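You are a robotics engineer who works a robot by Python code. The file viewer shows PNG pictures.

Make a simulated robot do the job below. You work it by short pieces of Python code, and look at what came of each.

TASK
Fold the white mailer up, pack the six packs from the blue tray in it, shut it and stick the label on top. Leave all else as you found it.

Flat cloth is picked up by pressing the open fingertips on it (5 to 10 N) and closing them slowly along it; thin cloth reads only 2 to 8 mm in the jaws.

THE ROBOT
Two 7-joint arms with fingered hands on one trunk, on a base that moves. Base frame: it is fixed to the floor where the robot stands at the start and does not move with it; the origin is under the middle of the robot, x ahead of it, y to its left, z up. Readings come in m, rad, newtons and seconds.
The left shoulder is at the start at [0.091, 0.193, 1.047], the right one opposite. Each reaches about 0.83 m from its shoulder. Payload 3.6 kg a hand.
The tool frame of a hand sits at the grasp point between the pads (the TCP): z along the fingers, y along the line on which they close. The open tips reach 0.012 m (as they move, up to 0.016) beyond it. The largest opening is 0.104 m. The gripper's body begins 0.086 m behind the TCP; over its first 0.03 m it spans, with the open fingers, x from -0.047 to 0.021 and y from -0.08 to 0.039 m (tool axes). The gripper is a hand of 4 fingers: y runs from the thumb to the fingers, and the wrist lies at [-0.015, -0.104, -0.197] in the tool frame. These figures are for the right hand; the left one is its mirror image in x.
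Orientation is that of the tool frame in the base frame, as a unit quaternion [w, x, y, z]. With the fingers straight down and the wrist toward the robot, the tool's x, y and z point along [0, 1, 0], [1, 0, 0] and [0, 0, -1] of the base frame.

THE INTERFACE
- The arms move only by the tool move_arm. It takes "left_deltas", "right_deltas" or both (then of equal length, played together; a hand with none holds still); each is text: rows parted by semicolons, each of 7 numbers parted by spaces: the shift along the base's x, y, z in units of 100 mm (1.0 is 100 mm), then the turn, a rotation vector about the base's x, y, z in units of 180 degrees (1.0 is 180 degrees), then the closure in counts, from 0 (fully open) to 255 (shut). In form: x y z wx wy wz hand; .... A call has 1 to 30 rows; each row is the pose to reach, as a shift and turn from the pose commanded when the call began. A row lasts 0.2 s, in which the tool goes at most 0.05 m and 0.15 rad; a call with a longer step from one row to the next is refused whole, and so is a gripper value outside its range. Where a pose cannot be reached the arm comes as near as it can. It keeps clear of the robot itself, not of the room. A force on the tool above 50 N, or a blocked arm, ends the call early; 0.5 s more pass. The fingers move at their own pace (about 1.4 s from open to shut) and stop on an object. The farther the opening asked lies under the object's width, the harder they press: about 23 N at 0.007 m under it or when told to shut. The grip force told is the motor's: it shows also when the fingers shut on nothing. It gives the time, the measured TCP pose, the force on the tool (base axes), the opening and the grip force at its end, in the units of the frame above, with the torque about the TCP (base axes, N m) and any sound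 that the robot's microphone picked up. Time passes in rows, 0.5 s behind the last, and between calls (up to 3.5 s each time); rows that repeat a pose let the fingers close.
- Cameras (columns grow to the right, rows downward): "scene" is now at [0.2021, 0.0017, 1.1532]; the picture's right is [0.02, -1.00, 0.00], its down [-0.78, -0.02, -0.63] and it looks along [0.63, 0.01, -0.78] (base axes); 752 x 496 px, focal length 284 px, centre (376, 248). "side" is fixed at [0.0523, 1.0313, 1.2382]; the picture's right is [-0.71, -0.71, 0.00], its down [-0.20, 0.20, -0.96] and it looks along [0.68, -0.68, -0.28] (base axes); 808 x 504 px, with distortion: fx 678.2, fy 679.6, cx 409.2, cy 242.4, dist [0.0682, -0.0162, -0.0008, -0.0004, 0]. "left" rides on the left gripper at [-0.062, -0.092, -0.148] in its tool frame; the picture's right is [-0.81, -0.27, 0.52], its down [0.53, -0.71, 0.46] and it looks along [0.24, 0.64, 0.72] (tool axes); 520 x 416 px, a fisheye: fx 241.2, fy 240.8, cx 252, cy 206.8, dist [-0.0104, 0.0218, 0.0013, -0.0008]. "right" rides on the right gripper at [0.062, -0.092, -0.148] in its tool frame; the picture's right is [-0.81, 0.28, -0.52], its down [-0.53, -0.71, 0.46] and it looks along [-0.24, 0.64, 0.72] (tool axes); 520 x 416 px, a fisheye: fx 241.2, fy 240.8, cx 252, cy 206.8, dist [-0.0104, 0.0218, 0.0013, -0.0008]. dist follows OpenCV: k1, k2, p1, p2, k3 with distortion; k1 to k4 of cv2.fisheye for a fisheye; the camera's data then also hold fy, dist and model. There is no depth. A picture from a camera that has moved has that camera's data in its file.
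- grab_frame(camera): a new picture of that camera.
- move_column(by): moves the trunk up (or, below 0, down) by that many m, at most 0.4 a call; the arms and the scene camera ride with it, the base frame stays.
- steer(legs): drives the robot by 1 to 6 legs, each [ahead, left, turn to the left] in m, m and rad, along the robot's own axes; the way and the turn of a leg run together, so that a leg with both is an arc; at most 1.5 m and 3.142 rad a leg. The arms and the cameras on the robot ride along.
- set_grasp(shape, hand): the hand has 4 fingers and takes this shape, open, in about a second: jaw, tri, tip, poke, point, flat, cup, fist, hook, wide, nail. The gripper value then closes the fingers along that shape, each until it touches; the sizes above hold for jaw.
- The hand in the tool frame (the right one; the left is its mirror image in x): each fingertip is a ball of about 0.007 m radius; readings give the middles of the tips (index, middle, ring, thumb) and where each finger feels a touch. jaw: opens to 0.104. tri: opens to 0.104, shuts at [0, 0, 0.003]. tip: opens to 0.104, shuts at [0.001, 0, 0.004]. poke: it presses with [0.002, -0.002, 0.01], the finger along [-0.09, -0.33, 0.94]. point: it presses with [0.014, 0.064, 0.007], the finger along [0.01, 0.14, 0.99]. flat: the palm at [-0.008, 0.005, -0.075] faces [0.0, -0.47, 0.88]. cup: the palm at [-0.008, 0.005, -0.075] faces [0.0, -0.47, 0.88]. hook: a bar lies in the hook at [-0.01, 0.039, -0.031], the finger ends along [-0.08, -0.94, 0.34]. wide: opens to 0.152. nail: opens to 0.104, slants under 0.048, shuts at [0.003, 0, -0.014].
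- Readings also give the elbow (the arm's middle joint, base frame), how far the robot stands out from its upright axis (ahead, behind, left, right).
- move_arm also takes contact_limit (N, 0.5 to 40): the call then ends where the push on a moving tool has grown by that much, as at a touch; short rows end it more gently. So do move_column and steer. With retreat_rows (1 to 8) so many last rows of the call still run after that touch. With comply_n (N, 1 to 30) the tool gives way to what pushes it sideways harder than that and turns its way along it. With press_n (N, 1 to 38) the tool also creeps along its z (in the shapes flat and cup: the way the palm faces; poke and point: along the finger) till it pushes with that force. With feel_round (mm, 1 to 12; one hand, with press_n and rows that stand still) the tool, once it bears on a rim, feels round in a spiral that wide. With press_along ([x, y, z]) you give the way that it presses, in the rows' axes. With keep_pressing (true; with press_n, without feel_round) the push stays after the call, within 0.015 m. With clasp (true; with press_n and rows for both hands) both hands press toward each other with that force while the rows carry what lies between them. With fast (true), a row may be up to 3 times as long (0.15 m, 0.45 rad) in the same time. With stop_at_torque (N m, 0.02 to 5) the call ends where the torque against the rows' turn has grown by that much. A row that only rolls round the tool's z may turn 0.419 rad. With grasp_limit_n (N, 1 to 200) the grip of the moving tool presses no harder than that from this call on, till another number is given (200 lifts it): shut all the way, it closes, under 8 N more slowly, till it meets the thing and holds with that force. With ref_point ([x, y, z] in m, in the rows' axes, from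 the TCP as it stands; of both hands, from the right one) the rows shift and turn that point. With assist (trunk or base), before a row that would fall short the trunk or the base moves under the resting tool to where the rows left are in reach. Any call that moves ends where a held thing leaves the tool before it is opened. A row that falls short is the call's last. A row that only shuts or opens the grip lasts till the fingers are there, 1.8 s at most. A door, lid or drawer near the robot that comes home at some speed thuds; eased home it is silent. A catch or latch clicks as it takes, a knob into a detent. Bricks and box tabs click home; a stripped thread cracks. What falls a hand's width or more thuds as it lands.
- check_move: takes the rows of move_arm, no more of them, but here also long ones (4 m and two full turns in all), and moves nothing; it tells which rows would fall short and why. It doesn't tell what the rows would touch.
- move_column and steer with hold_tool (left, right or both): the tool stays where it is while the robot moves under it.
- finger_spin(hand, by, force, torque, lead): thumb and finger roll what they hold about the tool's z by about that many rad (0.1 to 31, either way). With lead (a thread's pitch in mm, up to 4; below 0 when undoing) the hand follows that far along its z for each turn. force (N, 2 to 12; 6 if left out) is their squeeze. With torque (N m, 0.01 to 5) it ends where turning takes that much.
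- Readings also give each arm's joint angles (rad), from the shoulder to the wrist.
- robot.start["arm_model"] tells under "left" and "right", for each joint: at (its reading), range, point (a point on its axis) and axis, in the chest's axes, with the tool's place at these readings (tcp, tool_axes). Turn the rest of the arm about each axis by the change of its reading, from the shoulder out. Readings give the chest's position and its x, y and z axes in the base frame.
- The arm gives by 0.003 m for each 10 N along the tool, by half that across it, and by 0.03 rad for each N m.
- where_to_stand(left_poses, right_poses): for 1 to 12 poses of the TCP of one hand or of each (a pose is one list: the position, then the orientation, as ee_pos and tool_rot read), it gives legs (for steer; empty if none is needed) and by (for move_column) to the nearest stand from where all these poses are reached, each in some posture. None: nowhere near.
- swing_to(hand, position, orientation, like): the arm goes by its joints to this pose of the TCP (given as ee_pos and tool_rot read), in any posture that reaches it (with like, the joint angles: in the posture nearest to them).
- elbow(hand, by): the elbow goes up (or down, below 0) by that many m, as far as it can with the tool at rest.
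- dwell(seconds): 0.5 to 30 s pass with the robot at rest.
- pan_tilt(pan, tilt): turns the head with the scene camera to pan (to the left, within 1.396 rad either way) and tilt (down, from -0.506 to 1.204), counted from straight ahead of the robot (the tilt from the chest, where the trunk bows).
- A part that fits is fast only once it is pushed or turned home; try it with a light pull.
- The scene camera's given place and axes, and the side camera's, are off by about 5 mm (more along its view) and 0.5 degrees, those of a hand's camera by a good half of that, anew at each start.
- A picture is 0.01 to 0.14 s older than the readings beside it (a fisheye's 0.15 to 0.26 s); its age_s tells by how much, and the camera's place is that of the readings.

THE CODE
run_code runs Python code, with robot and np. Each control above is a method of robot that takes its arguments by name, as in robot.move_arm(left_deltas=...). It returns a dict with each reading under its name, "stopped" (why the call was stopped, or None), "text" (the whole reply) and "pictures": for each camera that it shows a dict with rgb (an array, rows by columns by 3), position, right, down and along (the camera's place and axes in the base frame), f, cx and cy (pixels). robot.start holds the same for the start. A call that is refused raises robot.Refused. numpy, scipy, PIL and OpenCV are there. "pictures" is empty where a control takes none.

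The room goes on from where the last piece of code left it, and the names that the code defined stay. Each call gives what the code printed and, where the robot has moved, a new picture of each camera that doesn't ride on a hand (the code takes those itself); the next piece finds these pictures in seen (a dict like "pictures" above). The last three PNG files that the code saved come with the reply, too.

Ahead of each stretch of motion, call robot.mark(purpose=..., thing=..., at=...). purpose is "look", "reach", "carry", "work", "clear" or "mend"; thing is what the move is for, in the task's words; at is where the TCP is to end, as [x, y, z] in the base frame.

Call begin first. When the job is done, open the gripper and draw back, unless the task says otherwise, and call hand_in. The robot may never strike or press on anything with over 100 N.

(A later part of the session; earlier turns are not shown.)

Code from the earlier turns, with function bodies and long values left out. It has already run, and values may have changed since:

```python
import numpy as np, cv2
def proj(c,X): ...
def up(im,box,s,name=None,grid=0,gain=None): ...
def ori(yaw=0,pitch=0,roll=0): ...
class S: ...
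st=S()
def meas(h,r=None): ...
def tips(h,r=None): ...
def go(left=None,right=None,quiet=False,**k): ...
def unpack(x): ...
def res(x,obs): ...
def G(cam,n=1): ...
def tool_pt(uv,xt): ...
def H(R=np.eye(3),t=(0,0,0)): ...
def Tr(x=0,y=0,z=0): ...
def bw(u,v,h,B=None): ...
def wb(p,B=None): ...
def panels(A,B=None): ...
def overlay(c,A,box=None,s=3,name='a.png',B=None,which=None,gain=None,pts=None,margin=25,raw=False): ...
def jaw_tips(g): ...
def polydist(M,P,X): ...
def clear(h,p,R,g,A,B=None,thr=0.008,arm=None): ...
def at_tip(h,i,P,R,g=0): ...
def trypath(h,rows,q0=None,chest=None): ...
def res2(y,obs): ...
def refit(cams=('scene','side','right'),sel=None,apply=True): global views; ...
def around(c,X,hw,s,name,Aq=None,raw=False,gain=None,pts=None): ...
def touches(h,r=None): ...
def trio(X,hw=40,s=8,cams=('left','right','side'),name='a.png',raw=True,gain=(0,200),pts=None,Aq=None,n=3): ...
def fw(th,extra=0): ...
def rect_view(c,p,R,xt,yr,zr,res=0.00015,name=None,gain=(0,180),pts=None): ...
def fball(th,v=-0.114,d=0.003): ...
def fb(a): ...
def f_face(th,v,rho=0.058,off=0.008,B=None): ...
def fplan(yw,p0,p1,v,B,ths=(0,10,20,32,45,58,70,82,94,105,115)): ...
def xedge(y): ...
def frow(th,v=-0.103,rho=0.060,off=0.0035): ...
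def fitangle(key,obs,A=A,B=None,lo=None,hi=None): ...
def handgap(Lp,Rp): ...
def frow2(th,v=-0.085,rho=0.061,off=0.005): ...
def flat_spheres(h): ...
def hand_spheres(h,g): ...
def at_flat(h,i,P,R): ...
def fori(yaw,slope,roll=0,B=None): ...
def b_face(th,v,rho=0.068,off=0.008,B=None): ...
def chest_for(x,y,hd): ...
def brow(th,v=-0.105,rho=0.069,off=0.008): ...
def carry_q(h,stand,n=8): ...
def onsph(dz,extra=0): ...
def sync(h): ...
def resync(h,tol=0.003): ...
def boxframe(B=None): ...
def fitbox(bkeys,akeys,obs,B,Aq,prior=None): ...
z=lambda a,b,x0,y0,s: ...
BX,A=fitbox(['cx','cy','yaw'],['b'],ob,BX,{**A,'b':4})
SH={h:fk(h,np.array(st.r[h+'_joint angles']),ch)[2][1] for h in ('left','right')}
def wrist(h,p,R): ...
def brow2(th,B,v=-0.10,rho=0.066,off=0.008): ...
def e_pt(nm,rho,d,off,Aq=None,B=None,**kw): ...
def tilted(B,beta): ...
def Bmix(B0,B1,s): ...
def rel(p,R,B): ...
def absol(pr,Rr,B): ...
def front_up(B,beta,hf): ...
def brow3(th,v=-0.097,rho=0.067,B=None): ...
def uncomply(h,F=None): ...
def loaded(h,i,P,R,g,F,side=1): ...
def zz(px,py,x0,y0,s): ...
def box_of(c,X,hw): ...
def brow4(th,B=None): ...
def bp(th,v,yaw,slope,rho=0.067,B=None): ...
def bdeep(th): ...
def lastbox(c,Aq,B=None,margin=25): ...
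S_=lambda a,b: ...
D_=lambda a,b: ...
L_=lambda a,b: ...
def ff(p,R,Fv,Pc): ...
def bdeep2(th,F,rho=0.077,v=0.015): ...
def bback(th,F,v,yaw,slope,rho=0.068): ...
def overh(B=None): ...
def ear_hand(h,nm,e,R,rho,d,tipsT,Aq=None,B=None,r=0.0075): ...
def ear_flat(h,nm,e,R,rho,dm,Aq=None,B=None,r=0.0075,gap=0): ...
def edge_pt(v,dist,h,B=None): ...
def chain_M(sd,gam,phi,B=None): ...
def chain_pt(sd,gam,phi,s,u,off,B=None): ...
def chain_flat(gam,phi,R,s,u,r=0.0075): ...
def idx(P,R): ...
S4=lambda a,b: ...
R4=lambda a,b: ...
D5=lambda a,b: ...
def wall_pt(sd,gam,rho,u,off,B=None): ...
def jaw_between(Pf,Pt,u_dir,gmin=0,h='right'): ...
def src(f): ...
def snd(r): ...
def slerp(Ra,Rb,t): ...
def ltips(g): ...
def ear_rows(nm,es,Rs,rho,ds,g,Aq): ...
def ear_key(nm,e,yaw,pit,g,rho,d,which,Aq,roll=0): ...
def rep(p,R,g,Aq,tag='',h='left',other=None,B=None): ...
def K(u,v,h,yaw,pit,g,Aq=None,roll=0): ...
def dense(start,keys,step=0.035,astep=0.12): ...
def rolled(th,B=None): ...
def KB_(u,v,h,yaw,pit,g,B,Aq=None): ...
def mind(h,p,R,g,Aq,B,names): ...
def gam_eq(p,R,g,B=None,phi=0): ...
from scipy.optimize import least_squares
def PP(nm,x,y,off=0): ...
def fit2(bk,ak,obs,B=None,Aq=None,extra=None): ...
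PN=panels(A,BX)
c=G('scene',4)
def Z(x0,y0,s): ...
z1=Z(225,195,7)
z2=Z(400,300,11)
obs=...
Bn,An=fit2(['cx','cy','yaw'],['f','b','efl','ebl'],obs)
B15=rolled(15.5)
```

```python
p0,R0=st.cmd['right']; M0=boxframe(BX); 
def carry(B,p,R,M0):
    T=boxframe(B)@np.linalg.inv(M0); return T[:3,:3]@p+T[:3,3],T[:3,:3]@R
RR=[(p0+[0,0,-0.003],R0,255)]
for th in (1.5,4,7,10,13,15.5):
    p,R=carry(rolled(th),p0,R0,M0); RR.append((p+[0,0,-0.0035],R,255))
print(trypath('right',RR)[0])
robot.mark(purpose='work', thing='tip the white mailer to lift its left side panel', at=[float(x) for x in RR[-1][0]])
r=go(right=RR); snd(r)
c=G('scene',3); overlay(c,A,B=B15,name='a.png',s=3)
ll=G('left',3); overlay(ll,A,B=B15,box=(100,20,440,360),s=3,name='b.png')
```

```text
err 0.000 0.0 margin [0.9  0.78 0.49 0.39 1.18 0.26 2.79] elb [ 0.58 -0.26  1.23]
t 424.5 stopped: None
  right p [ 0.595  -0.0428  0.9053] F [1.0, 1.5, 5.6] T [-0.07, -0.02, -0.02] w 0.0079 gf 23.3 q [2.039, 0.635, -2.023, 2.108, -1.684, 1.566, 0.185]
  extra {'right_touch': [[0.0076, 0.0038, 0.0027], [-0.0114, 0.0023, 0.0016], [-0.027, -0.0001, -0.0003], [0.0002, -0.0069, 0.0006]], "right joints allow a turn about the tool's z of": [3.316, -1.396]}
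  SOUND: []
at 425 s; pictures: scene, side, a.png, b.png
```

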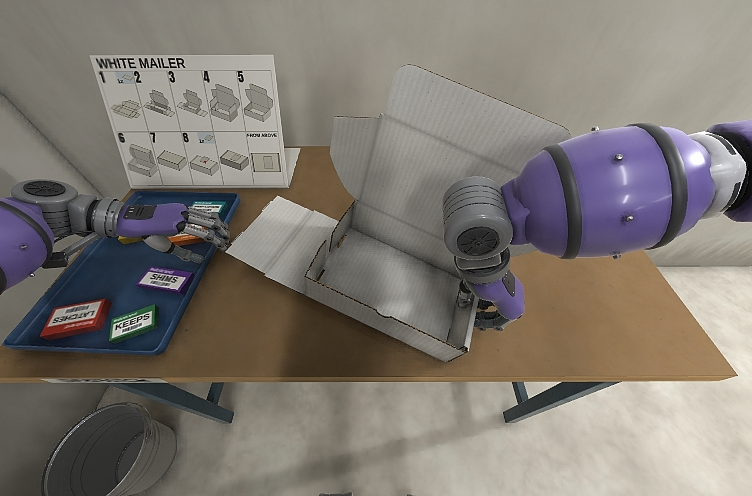

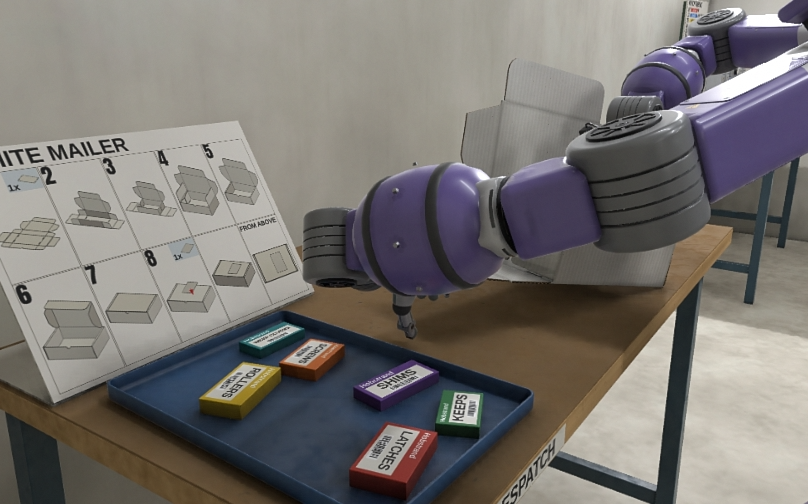

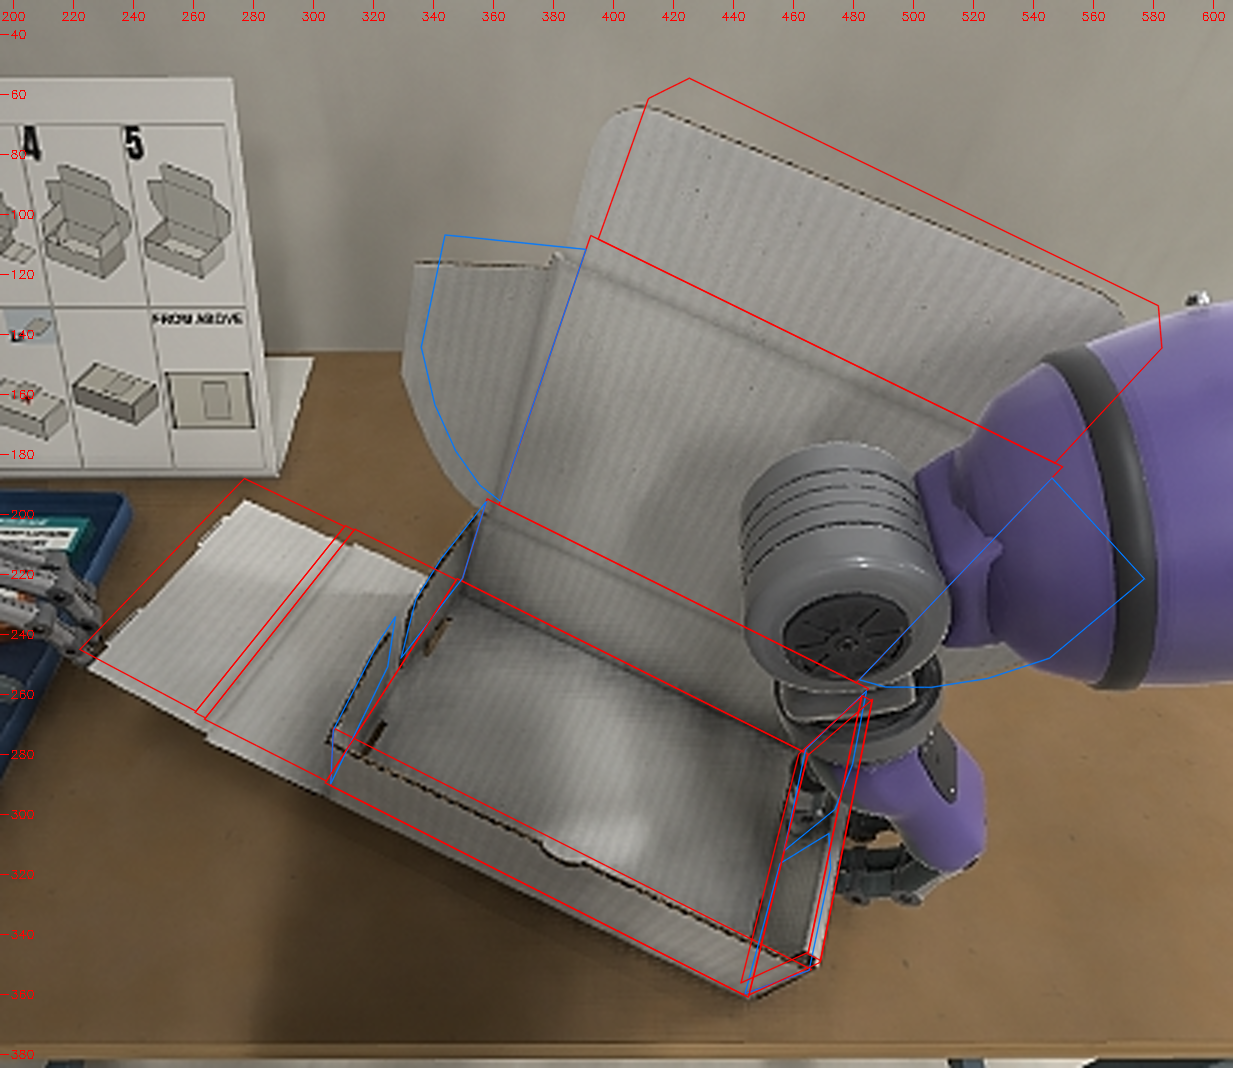

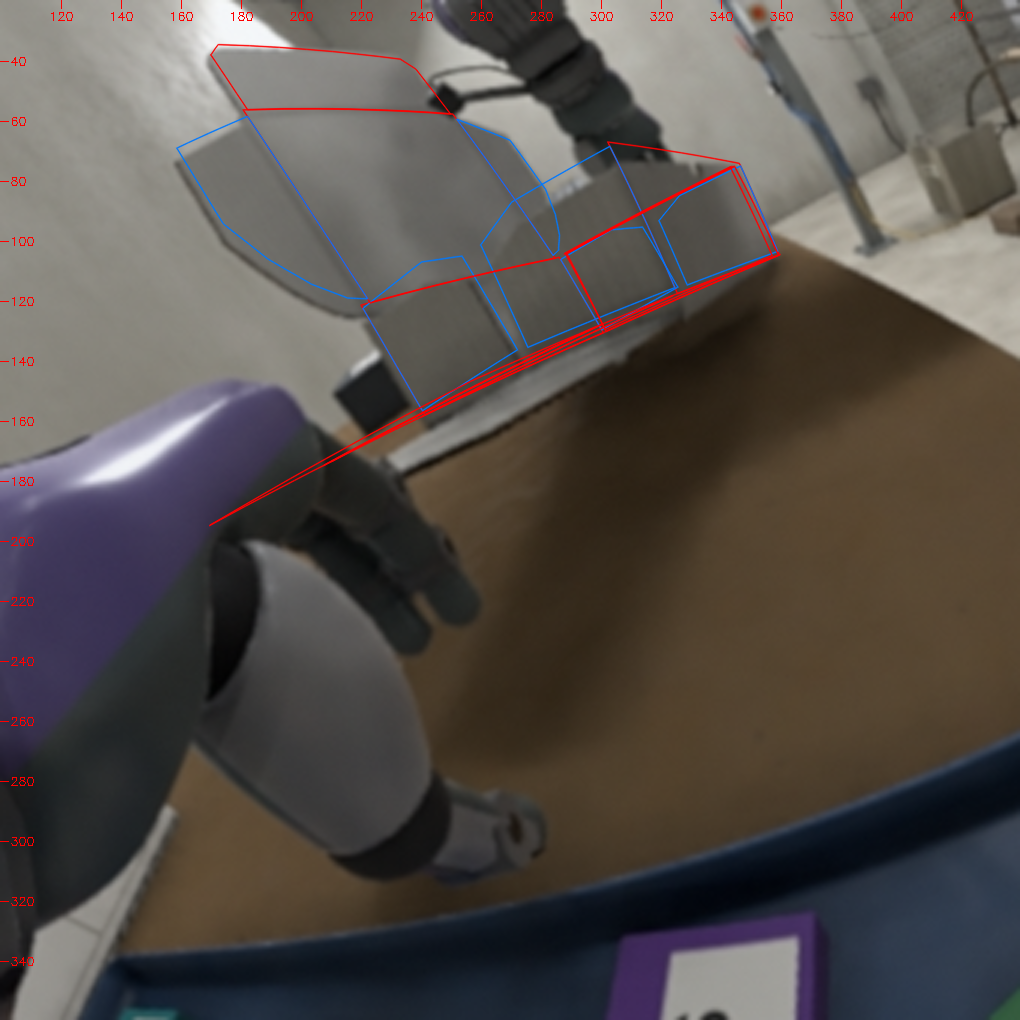

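```python
c=G('scene',3); ll=G('left',3)
bx=lastbox(c,A,B15); print(bx)
z1=Z(bx[0],bx[1],3); z3=Z(100,20,3)
obs=[(c,z1(246,501),PP('il',0.0815,0.076,0.0015)),(c,z1(87,668),PP('il',-0.0815,0.076,0.0015)),(c,z1(205,740),PP('sl',-0.0863,0.0778,0.0015)),
     (c,z1(328,741),PP('f',-0.0778,0.1296)),(c,z1(481,512),PP('b',0.0778,0.1296)),(c,z1(752,998),PP('floor',-0.0863,-0.1331)),(c,z1(808,966),PP('f',-0.0778,-0.1296)),
     (ll,z3(626,356),PP('il',-0.0815,0.076,0.0))]
B_,A_=fit2(['cx','cy','yaw','th'],['sl'],obs,B={**BX,'th':14},extra=lambda b:rolled(b['th'],b))
Bt=rolled(B_['th'],B_); print('edge',wb(chain_pt('l',A_['sl'],0,0.079,0,0,Bt)).round(3))
for u,v,h,yaw,pit in [(-0.06,0.31,0.05,-60,34),(-0.055,0.29,0.044,-63,40),(-0.052,0.28,0.042,-65,42),(-0.05,0.27,0.042,-67,42),(-0.05,0.26,0.042,-68,42)]:
    k=K(u,v,h,yaw,pit,128); print(v,gam_eq(k[0],k[1],128,Bt)[0],mind('left',k[0],k[1],128,A_,Bt,['il'])[:5],round(np.linalg.norm(wrist('left',k[0],k[1])-SH['left']),3))
```

```text
(196, 29)
{'cx': 0.6213, 'cy': 0.0966, 'yaw': -9.2219, 'th': 13.4633} {'sl': 4.6} res [ -3.2  -3.6  -3.7   0.3  -0.1   0.3   2.    2.3  -1.1   0.5   3.1   0.1   4.5   0.5 -36.4   1.1]
edge [-0.012  0.276  0.113]
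0.31 0 (np.float64(0.02469024291844118), 'il', 'index', array([-0.049,  0.076, -0.026]), array([-0.006,  0.031, -0.032])) 0.555
0.29 0 (np.float64(0.014978367996185309), 'il', 'index', array([-0.049,  0.076, -0.022]), array([-0.006,  0.031, -0.041])) 0.566
0.28 0.5 (np.float64(0.01066073110759183), 'il', 'index', array([-0.05 ,  0.076, -0.017]), array([-0.006,  0.03 , -0.051])) 0.57
0.27 3.5 (np.float64(0.0040591922748947), 'il', 'index', array([-0.048,  0.076, -0.014]), array([-0.006,  0.03 , -0.051])) 0.57
0.26 6.0 (np.float64(-0.0034858125119299594), 'il', 'index', array([-0.051,  0.076, -0.007]), array([-0.006,  0.028, -0.062])) 0.565
at 425 s; pictures: none, as the robot has not moved
```

```python
obs[-1]=(ll,z3(684,319),PP('il',-0.0815,0.076,0.0))
B_,A_=fit2(['cx','cy','yaw','th'],['sl','f'],obs,B={**BX,'th':14},extra=lambda b:rolled(b['th'],b))
Bt=rolled(B_['th'],B_); print('edge',wb(chain_pt('l',A_['sl'],0,0.079,0,0,Bt)).round(3))
overlay(ll,A_,B=Bt,box=(100,20,440,360),s=3,name='b.png')
for u,v,h,yaw,pit in [(-0.06,0.31,0.05,-60,34),(-0.055,0.29,0.044,-63,40),(-0.052,0.28,0.042,-65,42),(-0.05,0.27,0.042,-67,42),(-0.05,0.26,0.042,-68,42)]:
    k=K(u,v,h,yaw,pit,128); print(v,gam_eq(k[0],k[1],128,Bt)[0],mind('left',k[0],k[1],128,A_,Bt,['il'])[:5],round(np.linalg.norm(wrist('left',k[0],k[1])-SH['left']),3))
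```

```text
{'cx': 0.6195, 'cy': 0.0955, 'yaw': -8.6864, 'th': 14.0648} {'sl': 6.0, 'f': 88.7} res [ -4.2  -5.1  -5.2  -0.1  -0.4   0.9   3.8   2.3  -0.8   0.6   4.3   0.8   6.8  -0.1 -55.4   1.1]
edge [-0.016  0.272  0.121]
0.31 0 (np.float64(0.03205345454940538), 'il', 'index', array([-0.046,  0.076, -0.03 ]), array([-0.006,  0.031, -0.041])) 0.555
0.29 0 (np.float64(0.023649828533197206), 'il', 'index', array([-0.045,  0.076, -0.031]), array([-0.006,  0.031, -0.041])) 0.566
0.28 0 (np.float64(0.0190477703987114), 'il', 'index', array([-0.046,  0.076, -0.026]), array([-0.006,  0.03 , -0.051])) 0.57
0.27 1.5 (np.float64(0.012300602251301482), 'il', 'index', array([-0.047,  0.076, -0.019]), array([-0.006,  0.028, -0.062])) 0.57
0.26 4.0 (np.float64(0.005458961231196402), 'il', 'index', array([-0.047,  0.076, -0.016]), array([-0.006,  0.028, -0.062])) 0.565
at 425 s; pictures: b.png
```

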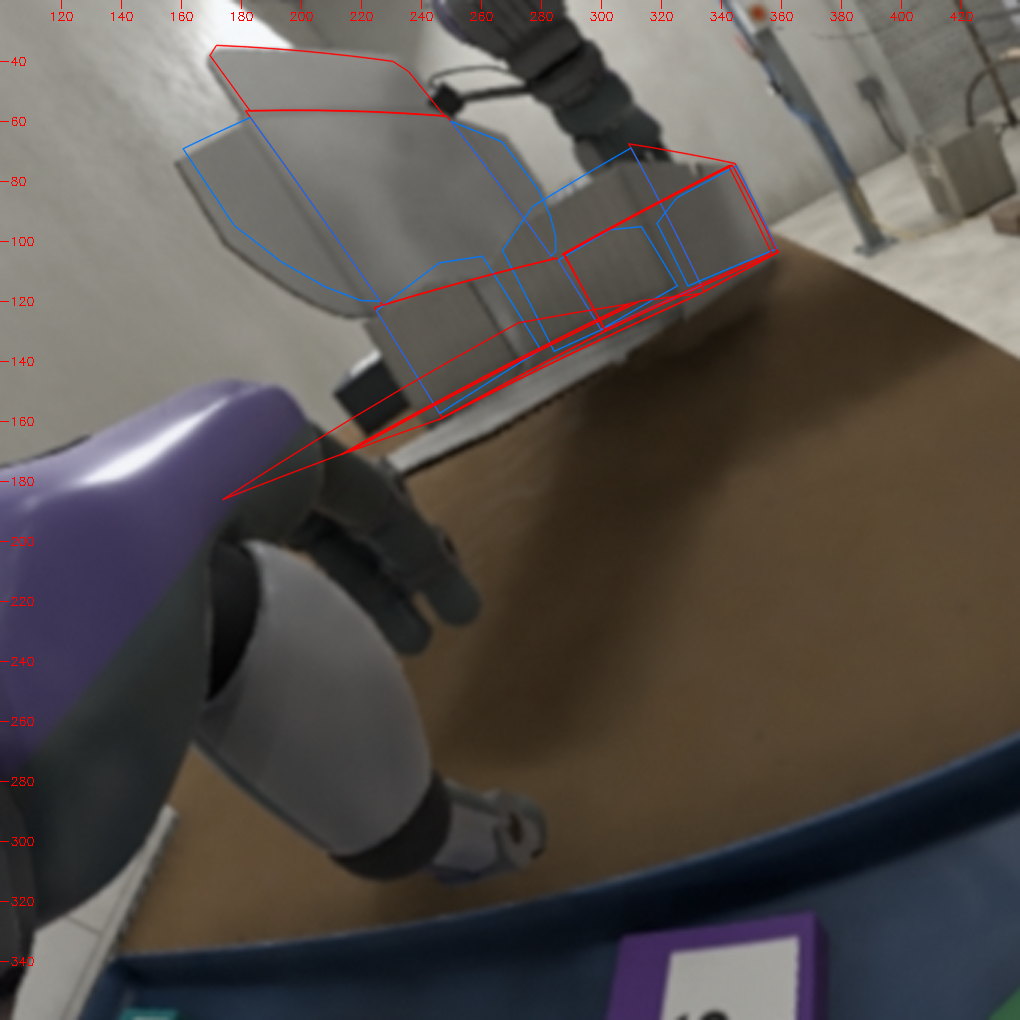

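```python
obs[-1]=(ll,z3(500,432),PP('il',-0.0815,0.076,0.0))
B_,A_=fit2(['cx','cy','yaw','th'],['sl','f'],obs,B={**BX,'th':14},extra=lambda b:rolled(b['th'],b))
Bt=rolled(B_['th'],B_); print('edge',wb(chain_pt('l',A_['sl'],0,0.079,0,0,Bt)).round(3))
overlay(ll,A_,B=Bt,box=(100,20,440,360),s=3,name='b.png')
for u,v,h,yaw,pit in [(-0.06,0.31,0.05,-60,34),(-0.055,0.29,0.044,-63,40),(-0.052,0.28,0.042,-65,42),(-0.05,0.27,0.042,-67,42),(-0.05,0.26,0.042,-68,42)]:
    k=K(u,v,h,yaw,pit,128); print(v,gam_eq(k[0],k[1],128,Bt)[0],mind('left',k[0],k[1],128,A_,Bt,['il'])[:5],round(np.linalg.norm(wrist('left',k[0],k[1])-SH['left']),3))
```

```text
{'cx': 0.6239, 'cy': 0.0984, 'yaw': -10.9725, 'th': 12.4284} {'sl': 1.9, 'f': 87.0} res [ 0.1 -1.7 -0.  -0.4  0.8 -1.7 -0.  -0.4 -0.7  0.2 -0.1  0.1 -0.2  0.3  2.1  0. ]
edge [-0.001  0.283  0.098]
0.31 0 (np.float64(0.010695973846315501), 'il', 'index', array([-0.058,  0.076, -0.015]), array([-0.006,  0.03 , -0.023])) 0.555
0.29 2.0 (np.float64(0.0004363330327720543), 'il', 'index', array([-0.06 ,  0.076, -0.004]), array([-0.006,  0.031, -0.041])) 0.566
0.28 4.0 (np.float64(-0.005106355668173815), 'il', 'index', array([-0.058,  0.076, -0.004]), array([-0.006,  0.031, -0.041])) 0.57
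0.27 7.0 (np.float64(-0.009199586995697732), 'il', 'middle', array([-0.039,  0.071, -0.   ]), array([ 0.011,  0.035, -0.041])) 0.57
0.26 9.5 (np.float64(-0.00901108946175785), 'il', 'index', array([-0.056,  0.058,  0.   ]), array([-0.006,  0.031, -0.041])) 0.565
at 425 s; pictures: b.png
```

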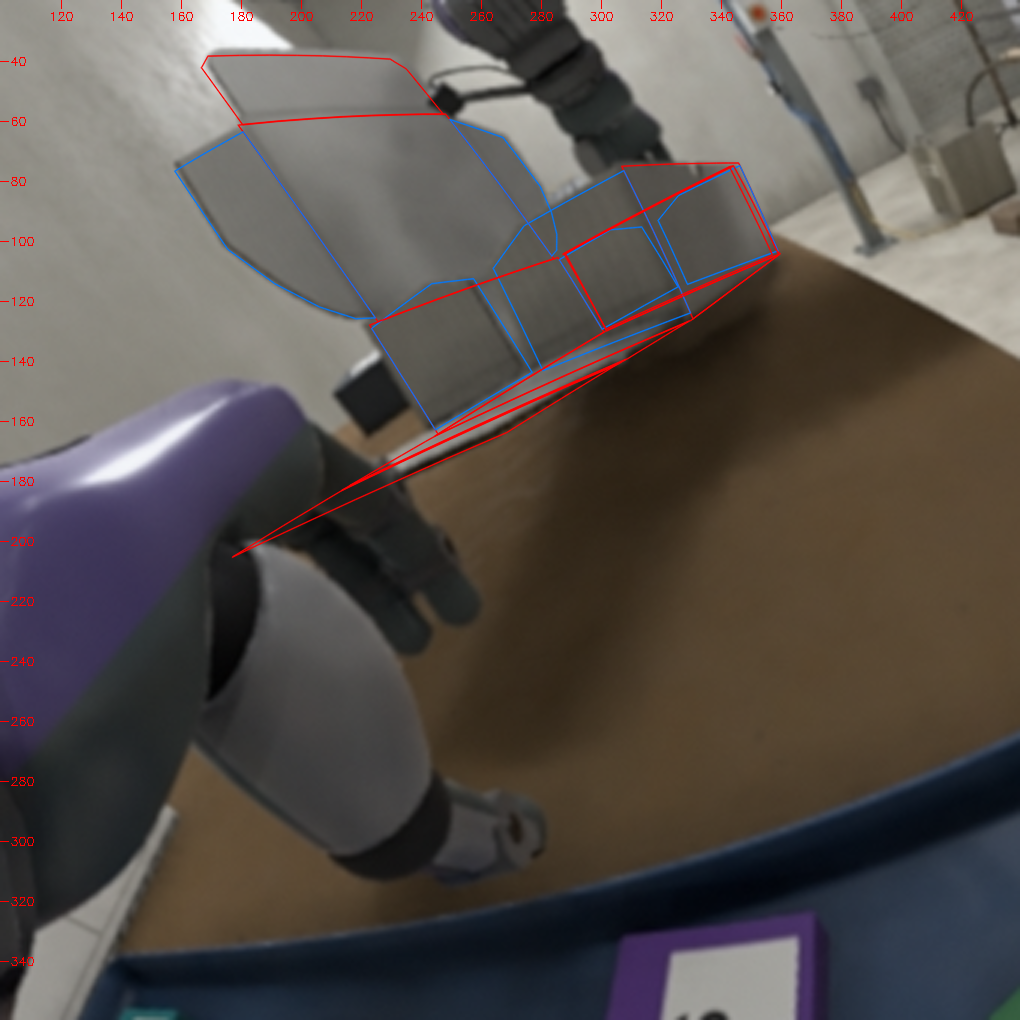

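```python
BX.update(cx=0.6243,cy=0.0995,yaw=-11.05); yb=BX['yaw']; Bt=rolled(12.4); A['sl']=1.5
keysL=[K(-0.064,0.315,0.048,-60,34,150),K(-0.055,0.29,0.038,-63,40,170),K(-0.052,0.272,0.038,-65,42,170),K(-0.05,0.268,0.043,-66,42,160)]
LI=dense((*st.cmd['left'],st.g['left'],A),keysL,step=0.025)
for k in LI: print(wb(k[0]).round(3),gam_eq(k[0],k[1],k[2],Bt)[0],clear('left',*k[:3],A,Bt,thr=0.012),round(np.linalg.norm(wrist('left',k[0],k[1])-SH['left']),3))
Rv=ori(yb-90,0); Rh=ori(yb-90,4); Pth=bw(-0.012,-0.060,0.0085); p_hold=at_tip('right',3,Pth,Rh,0); pH,RH=loaded('right',3,Pth,Rh,0,26)
print('right now',wb(st.cmd['right'][0]).round(4),wb(meas('right')[0]).round(4))
plan=[(12.4,-0.1455,0.052,-86,-14,222),(12.4,-0.143,0.052,-87,-12,186),(12.4,-0.14,0.051,-88,-9,150),(12.4,-0.137,0.05,-89,-6,113),(12.4,-0.134,0.048,-90,-3,76),(12.4,-0.131,0.045,-90,-1,38),(12.4,-0.129,0.04,-90,1,0),(12.4,-0.127,0.031,-90,2,0),(8,-0.125,0.025,-90,3,0),(4,-0.123,0.02,-90,3.5,0),(0,-0.121,0.0146,-90,4,0)]
RR=[]
for th,v,h,yaw,pit,g in plan:
    k=K(-0.008,v,h,yaw,pit,g); RR.append(k[:3]); print(th,clear('right',k[0],k[1],g,A,rolled(th),thr=0.008))
dv=wb(pH)-wb(p_hold)
for t in (0.4,0.8,1): RR.append((RR[10][0]+(pH-p_hold)*t*np.array([0.5,0.5,1]),slerp(Rh,RH,t),0))
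LF=[LI[-1][:3]]*8+[K(-0.048,v,h,yaw,42,g)[:3] for v,h,yaw,g in [(0.258,0.044,-67,150),(0.248,0.045,-69,140),(0.238,0.046,-71,130),(0.232,0.048,-72,128),(0.228,0.05,-73,128),(0.225,0.052,-74,128)]]
for k,th in zip(LF[7:],[12.4,8,4,0,0,0,0]): print(th,gam_eq(*k,rolled(th)))
print(trypath('left',[k[:3] for k in LI]+LF)[0],trypath('right',RR)[0])
```

```text
[-0.069  0.33   0.055] 0  0.55
[-0.064  0.315  0.048] 0  0.556
[-0.06   0.302  0.043] 0 index/il:9 0.561
[-0.055  0.29   0.038] 0.0 index/il:4 middle/il:8 0.567
[-0.052  0.272  0.038] 5.5 index/il:-8 middle/il:-4 ring/il:-1 0.565
[-0.05   0.268  0.043] 8.5 index/il:-9 middle/il:-9 ring/il:-9 0.564
right now [-0.0017 -0.1464  0.0501] [-0.0015 -0.1453  0.0533]
12.4 thumb/efr:2 index/sr:5 middle/sr:6 thumb/sr:6 thumb/tr:1 thumb/ir:-1
12.4 
12.4 
12.4 
12.4 
12.4 
12.4 
12.4 thumb/floor:3 index/sr:5 index/tr:5
8 thumb/floor:2 index/sr:5 index/tr:5
4 thumb/floor:1 index/sr:5 index/tr:5
0 thumb/floor:-0 index/sr:6 middle/sr:7 index/tr:6 middle/tr:7 thumb/table:3
12.4 (np.float64(8.5), (np.float64(-0.00036488477541352657), 'il', 'index', array([-0.064,  0.076, -0.009]), array([-0.006,  0.027, -0.062])))
8 (np.float64(22.0), (np.float64(-0.0010779474238619678), 'il', 'index', array([-0.062,  0.076, -0.009]), array([-0.006,  0.028, -0.062])))
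4 (np.float64(34.5), (np.float64(-0.00041504024921749797), 'il', 'index', array([-0.061,  0.076, -0.01 ]), array([-0.006,  0.028, -0.062])))
0 (np.float64(46.0), (np.float64(-0.0010888345001831058), 'il', 'index', array([-0.058,  0.07 , -0.009]), array([-0.006,  0.03 , -0.051])))
0 (np.float64(48.5), (np.float64(-0.0006469143571079116), 'il', 'middle', array([-0.038,  0.06 , -0.009]), array([ 0.011,  0.035, -0.041])))
0 (np.float64(51.0), (np.float64(-0.00025547103548288546), 'il', 'index', array([-0.046,  0.012, -0.008]), array([-0.006,  0.033,  0.004])))
0 (np.float64(53.0), (np.float64(-0.0005154173117399847), 'il', 'index', array([-0.046,  0.011, -0.008]), array([-0.006,  0.033,  0.004])))
err 0.000 0.0 margin [1.77 1.11 1.54 0.85 0.31 0.33 1.12] elb [0.35 0.46 1.04] err 0.000 0.0 margin [0.94 0.62 0.4  0.41 1.21 0.28 2.73] elb [ 0.6  -0.13  1.2 ]
at 425 s; pictures: none, as the robot has not moved
```

```python
du=bw(0.006,0,0)-bw(0,0,0)
LI2=[(k[0]+du*min(1,(i+1)/3),k[1],k[2]) for i,k in enumerate(LI)]
robot.mark(purpose='reach', thing='left side panel of the white mailer', at=[float(x) for x in LI2[-1][0]])
r=go(left=LI2); snd(r)
c=G('scene',3); overlay(c,{**A,'sl':8},B=Bt,name='a.png',s=3)
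ll=G('left',3); overlay(ll,{**A,'sl':8},B=Bt,box=(100,20,440,360),s=3,name='b.png')
```

```text
t 426.2 stopped: None
  left p [0.6339 0.3693 0.8934] F [1.4, -0.4, -0.1] T [-0.03, 0.02, -0.01] w 0.037 gf 0.1 q [1.114, 0.836, -0.824, 0.871, 2.503, -1.559, -1.874]
  extra {'left_touch': [None, [0.0082, 0.0475, -0.064], None, None], 'right_touch': [[0.0029, 0.0038, 0.0027], [-0.01, 0.0016, 0.0026], [-0.0261, -0.0004, 0.0006], [-0.0008, -0.0066, 0.0009]], "left joints allow a turn about the tool's z of": [0.698, -1.396]}
  SOUND: []
at 426 s; pictures: scene, side, a.png, b.png
```

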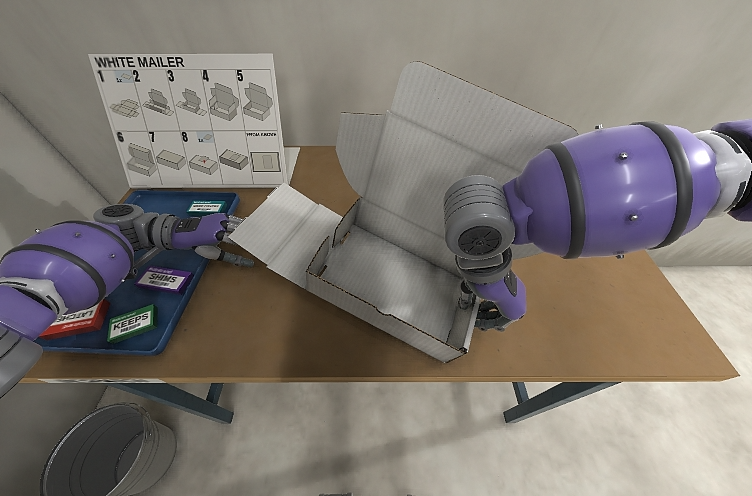

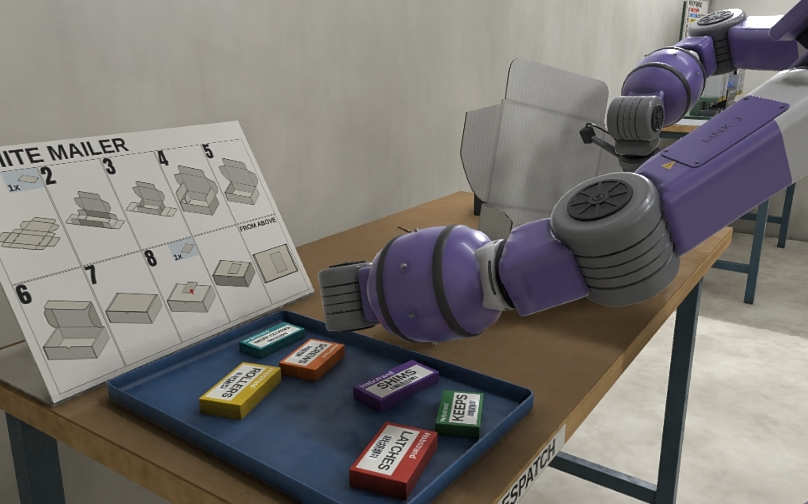

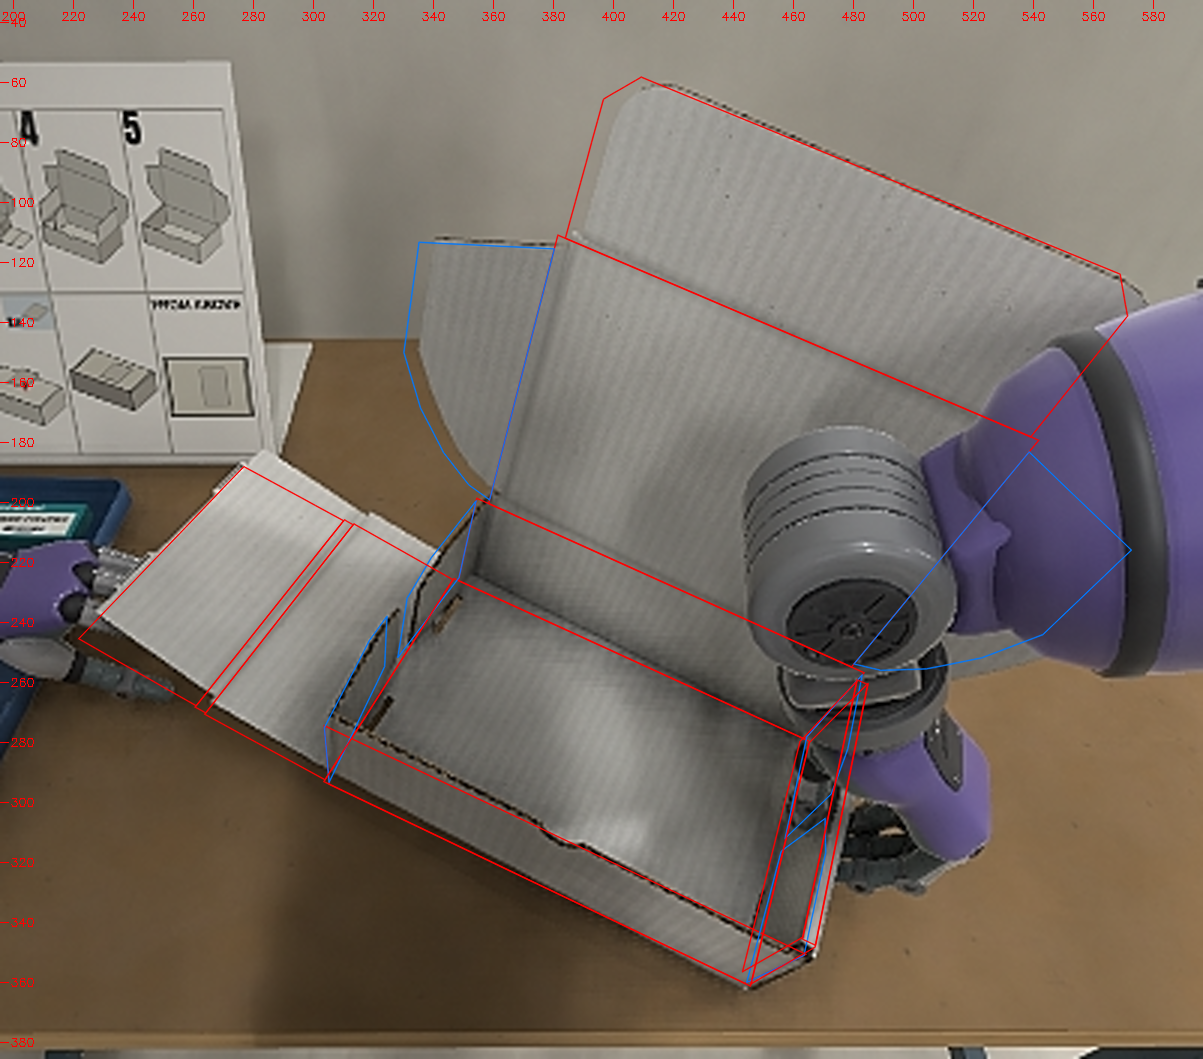

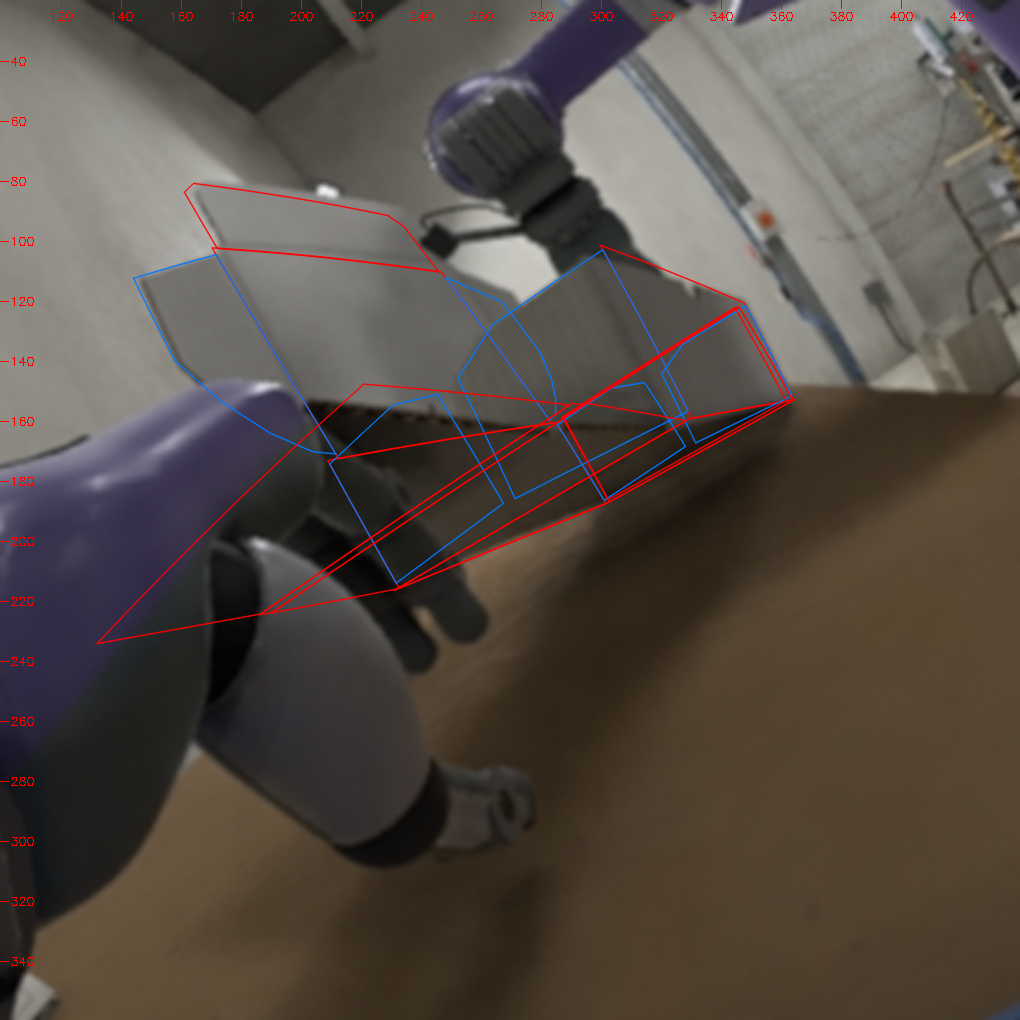

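```python
dvv=bw(0,-0.003,0)-bw(0,0,0)
RR2=[(p+dvv*(1 if i<9 else 0.5),R,g) for i,(p,R,g) in enumerate(RR)]
LF=[LI2[-1]]*8+[K(u,v,h,yaw,42,g)[:3] for u,v,h,yaw,g in [(-0.04,0.258,0.044,-67,150),(-0.036,0.248,0.045,-69,140),(-0.033,0.238,0.046,-71,130),(-0.03,0.232,0.048,-72,128),(-0.028,0.228,0.05,-73,128),(-0.026,0.225,0.052,-74,128)]]
print(trypath('left',LF)[0], [round(np.linalg.norm(wrist('left',k[0],k[1])-SH['left']),3) for k in LF[7:]])
robot.mark(purpose='work', thing='left side wall of the white mailer', at=[float(x) for x in LF[-1][0]])
r=go(left=LF,right=RR2); snd(r)
print([wb(t).round(4) for t in tips('right')])
c=G('scene',3); overlay(c,{**A,'sl':52},name='a.png',s=3)
ll=G('left',3); overlay(ll,{**A,'sl':52},box=(100,20,440,360),s=3,name='b.png')
```

```text
err 0.000 0.0 margin [1.88 1.07 1.8  0.85 0.4  0.31 1.14] elb [0.37 0.45 1.04] [np.float64(0.567), np.float64(0.564), np.float64(0.565), np.float64(0.565), np.float64(0.564), np.float64(0.565), np.float64(0.566)]
t 429.6 stopped: None
  left p [0.6428 0.3237 0.9014] F [-0.2, 0.7, -0.9] T [-0.07, -0.01, 0.01] w 0.052 gf 0.0 q [1.18, 0.747, -0.85, 0.876, 2.435, -1.606, -1.836]
  right p [ 0.5928 -0.0223  0.8653] F [0.1, -1.5, 21.4] T [1.4, -0.34, -0.03] w 0.0955 gf 0.0 q [1.916, 0.278, -2.075, 1.733, -1.527, 1.778, 0.262]
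  extra {'left_touch': [None, [0.0079, 0.063, -0.0331], None, None], 'right_touch': [None, None, None, [0.0021, -0.0699, 0.0065]], "left joints allow a turn about the tool's z of": [0.524, -1.396], "right joints allow a turn about the tool's z of": [2.967, -2.967]}
  SOUND: []
[array([-0.0016, -0.183 ,  0.0152]), array([-0.018 , -0.1841,  0.0145]), array([-0.0358, -0.184 ,  0.0182]), array([-0.0081, -0.0625,  0.0072])]
at 434 s; pictures: scene, side, a.png, b.png
```

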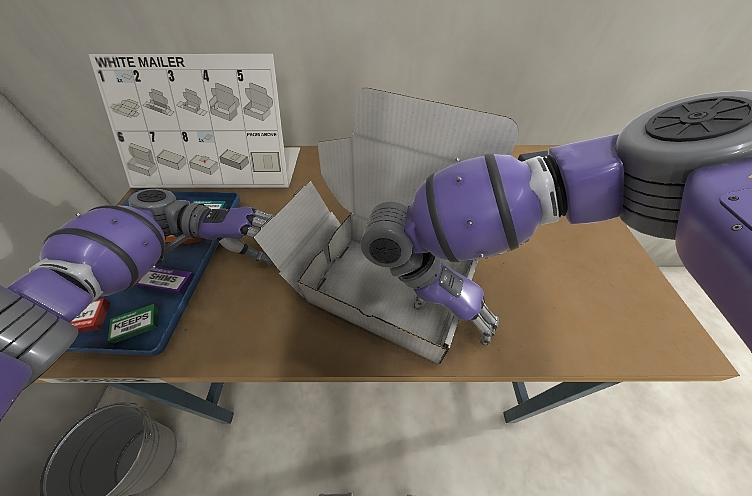

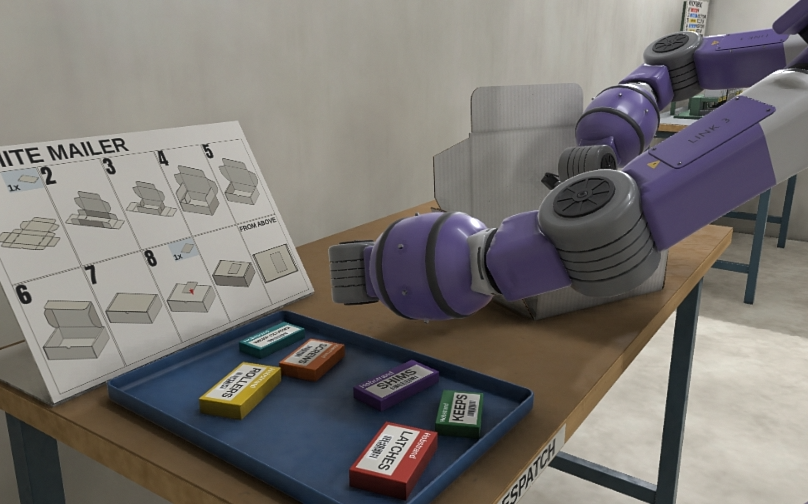

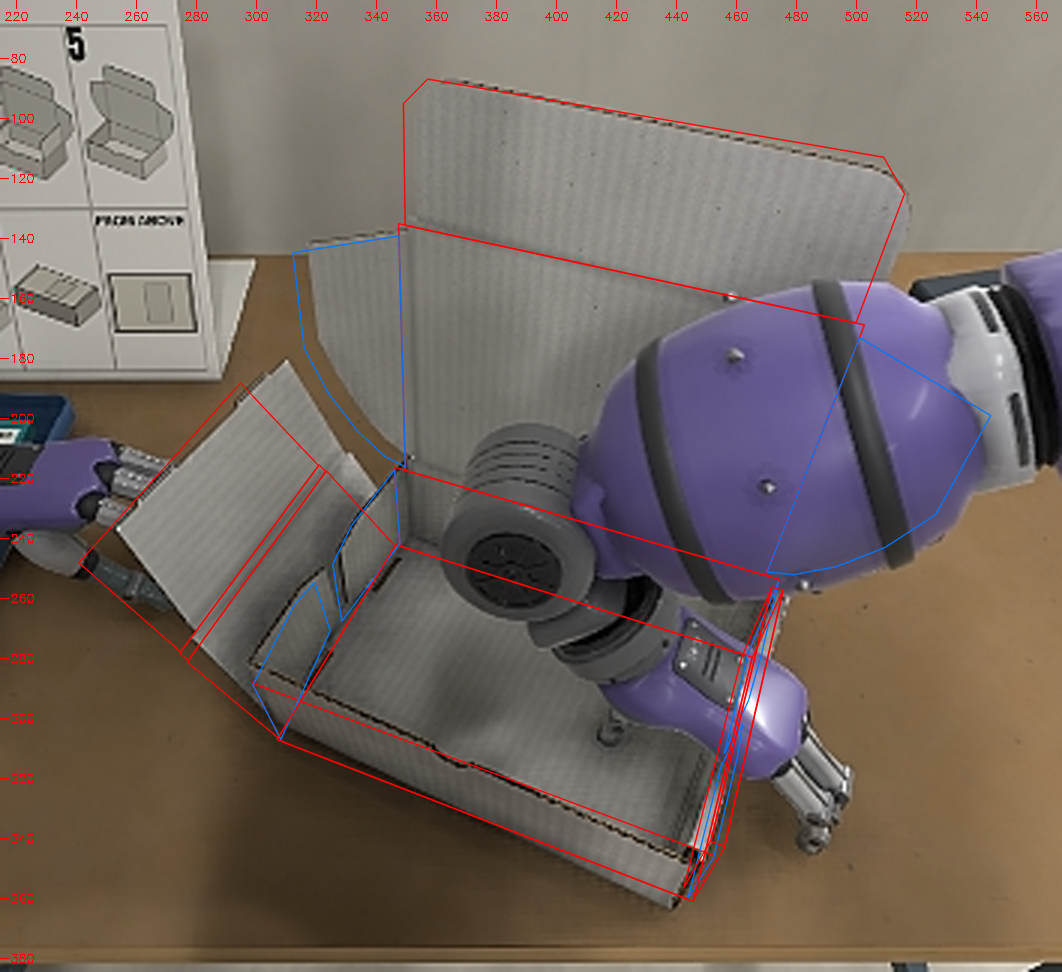

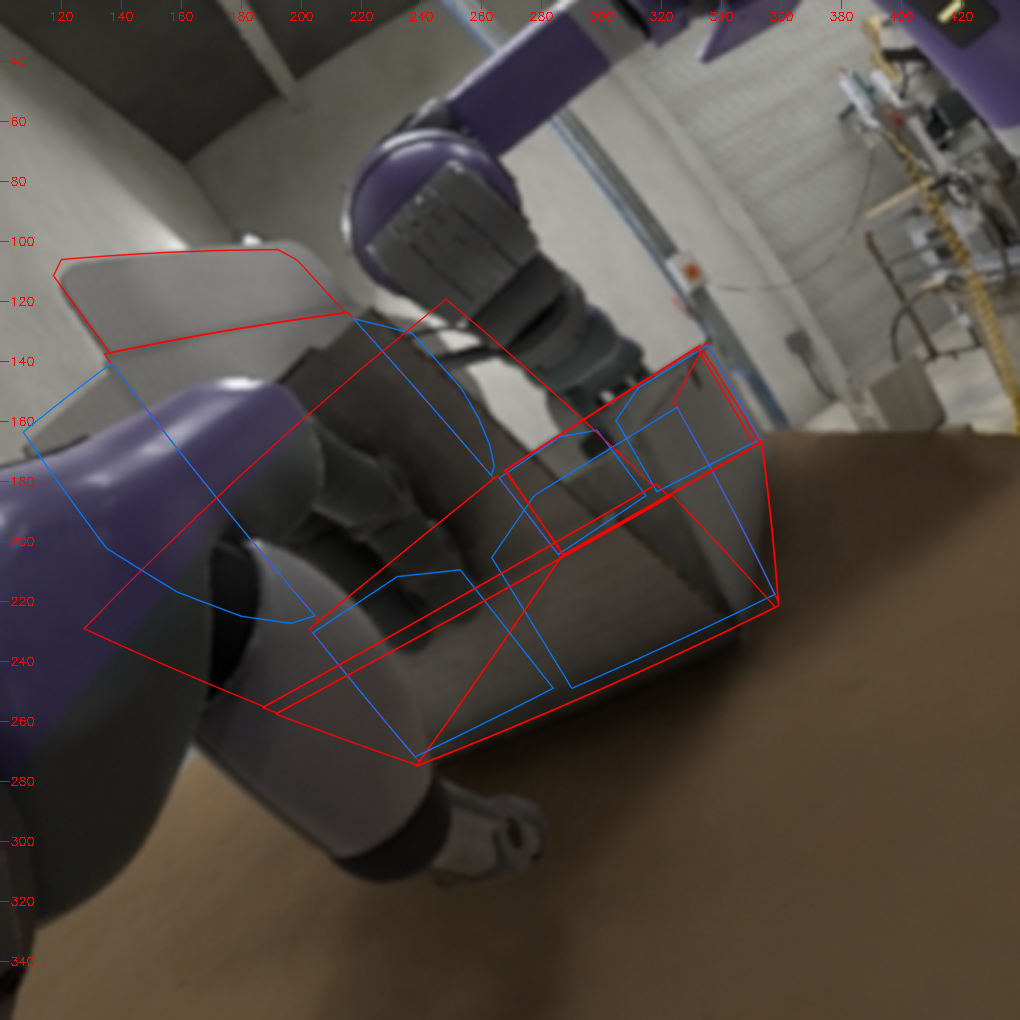

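```python
c=G('scene',4)
up(c['rgb'],(240,170,380,320),7,'a.png',grid=10); up(c['rgb'],(400,300,490,375),11,'b.png',grid=10)
```

```text
at 438 s; pictures: a.png, b.png
```

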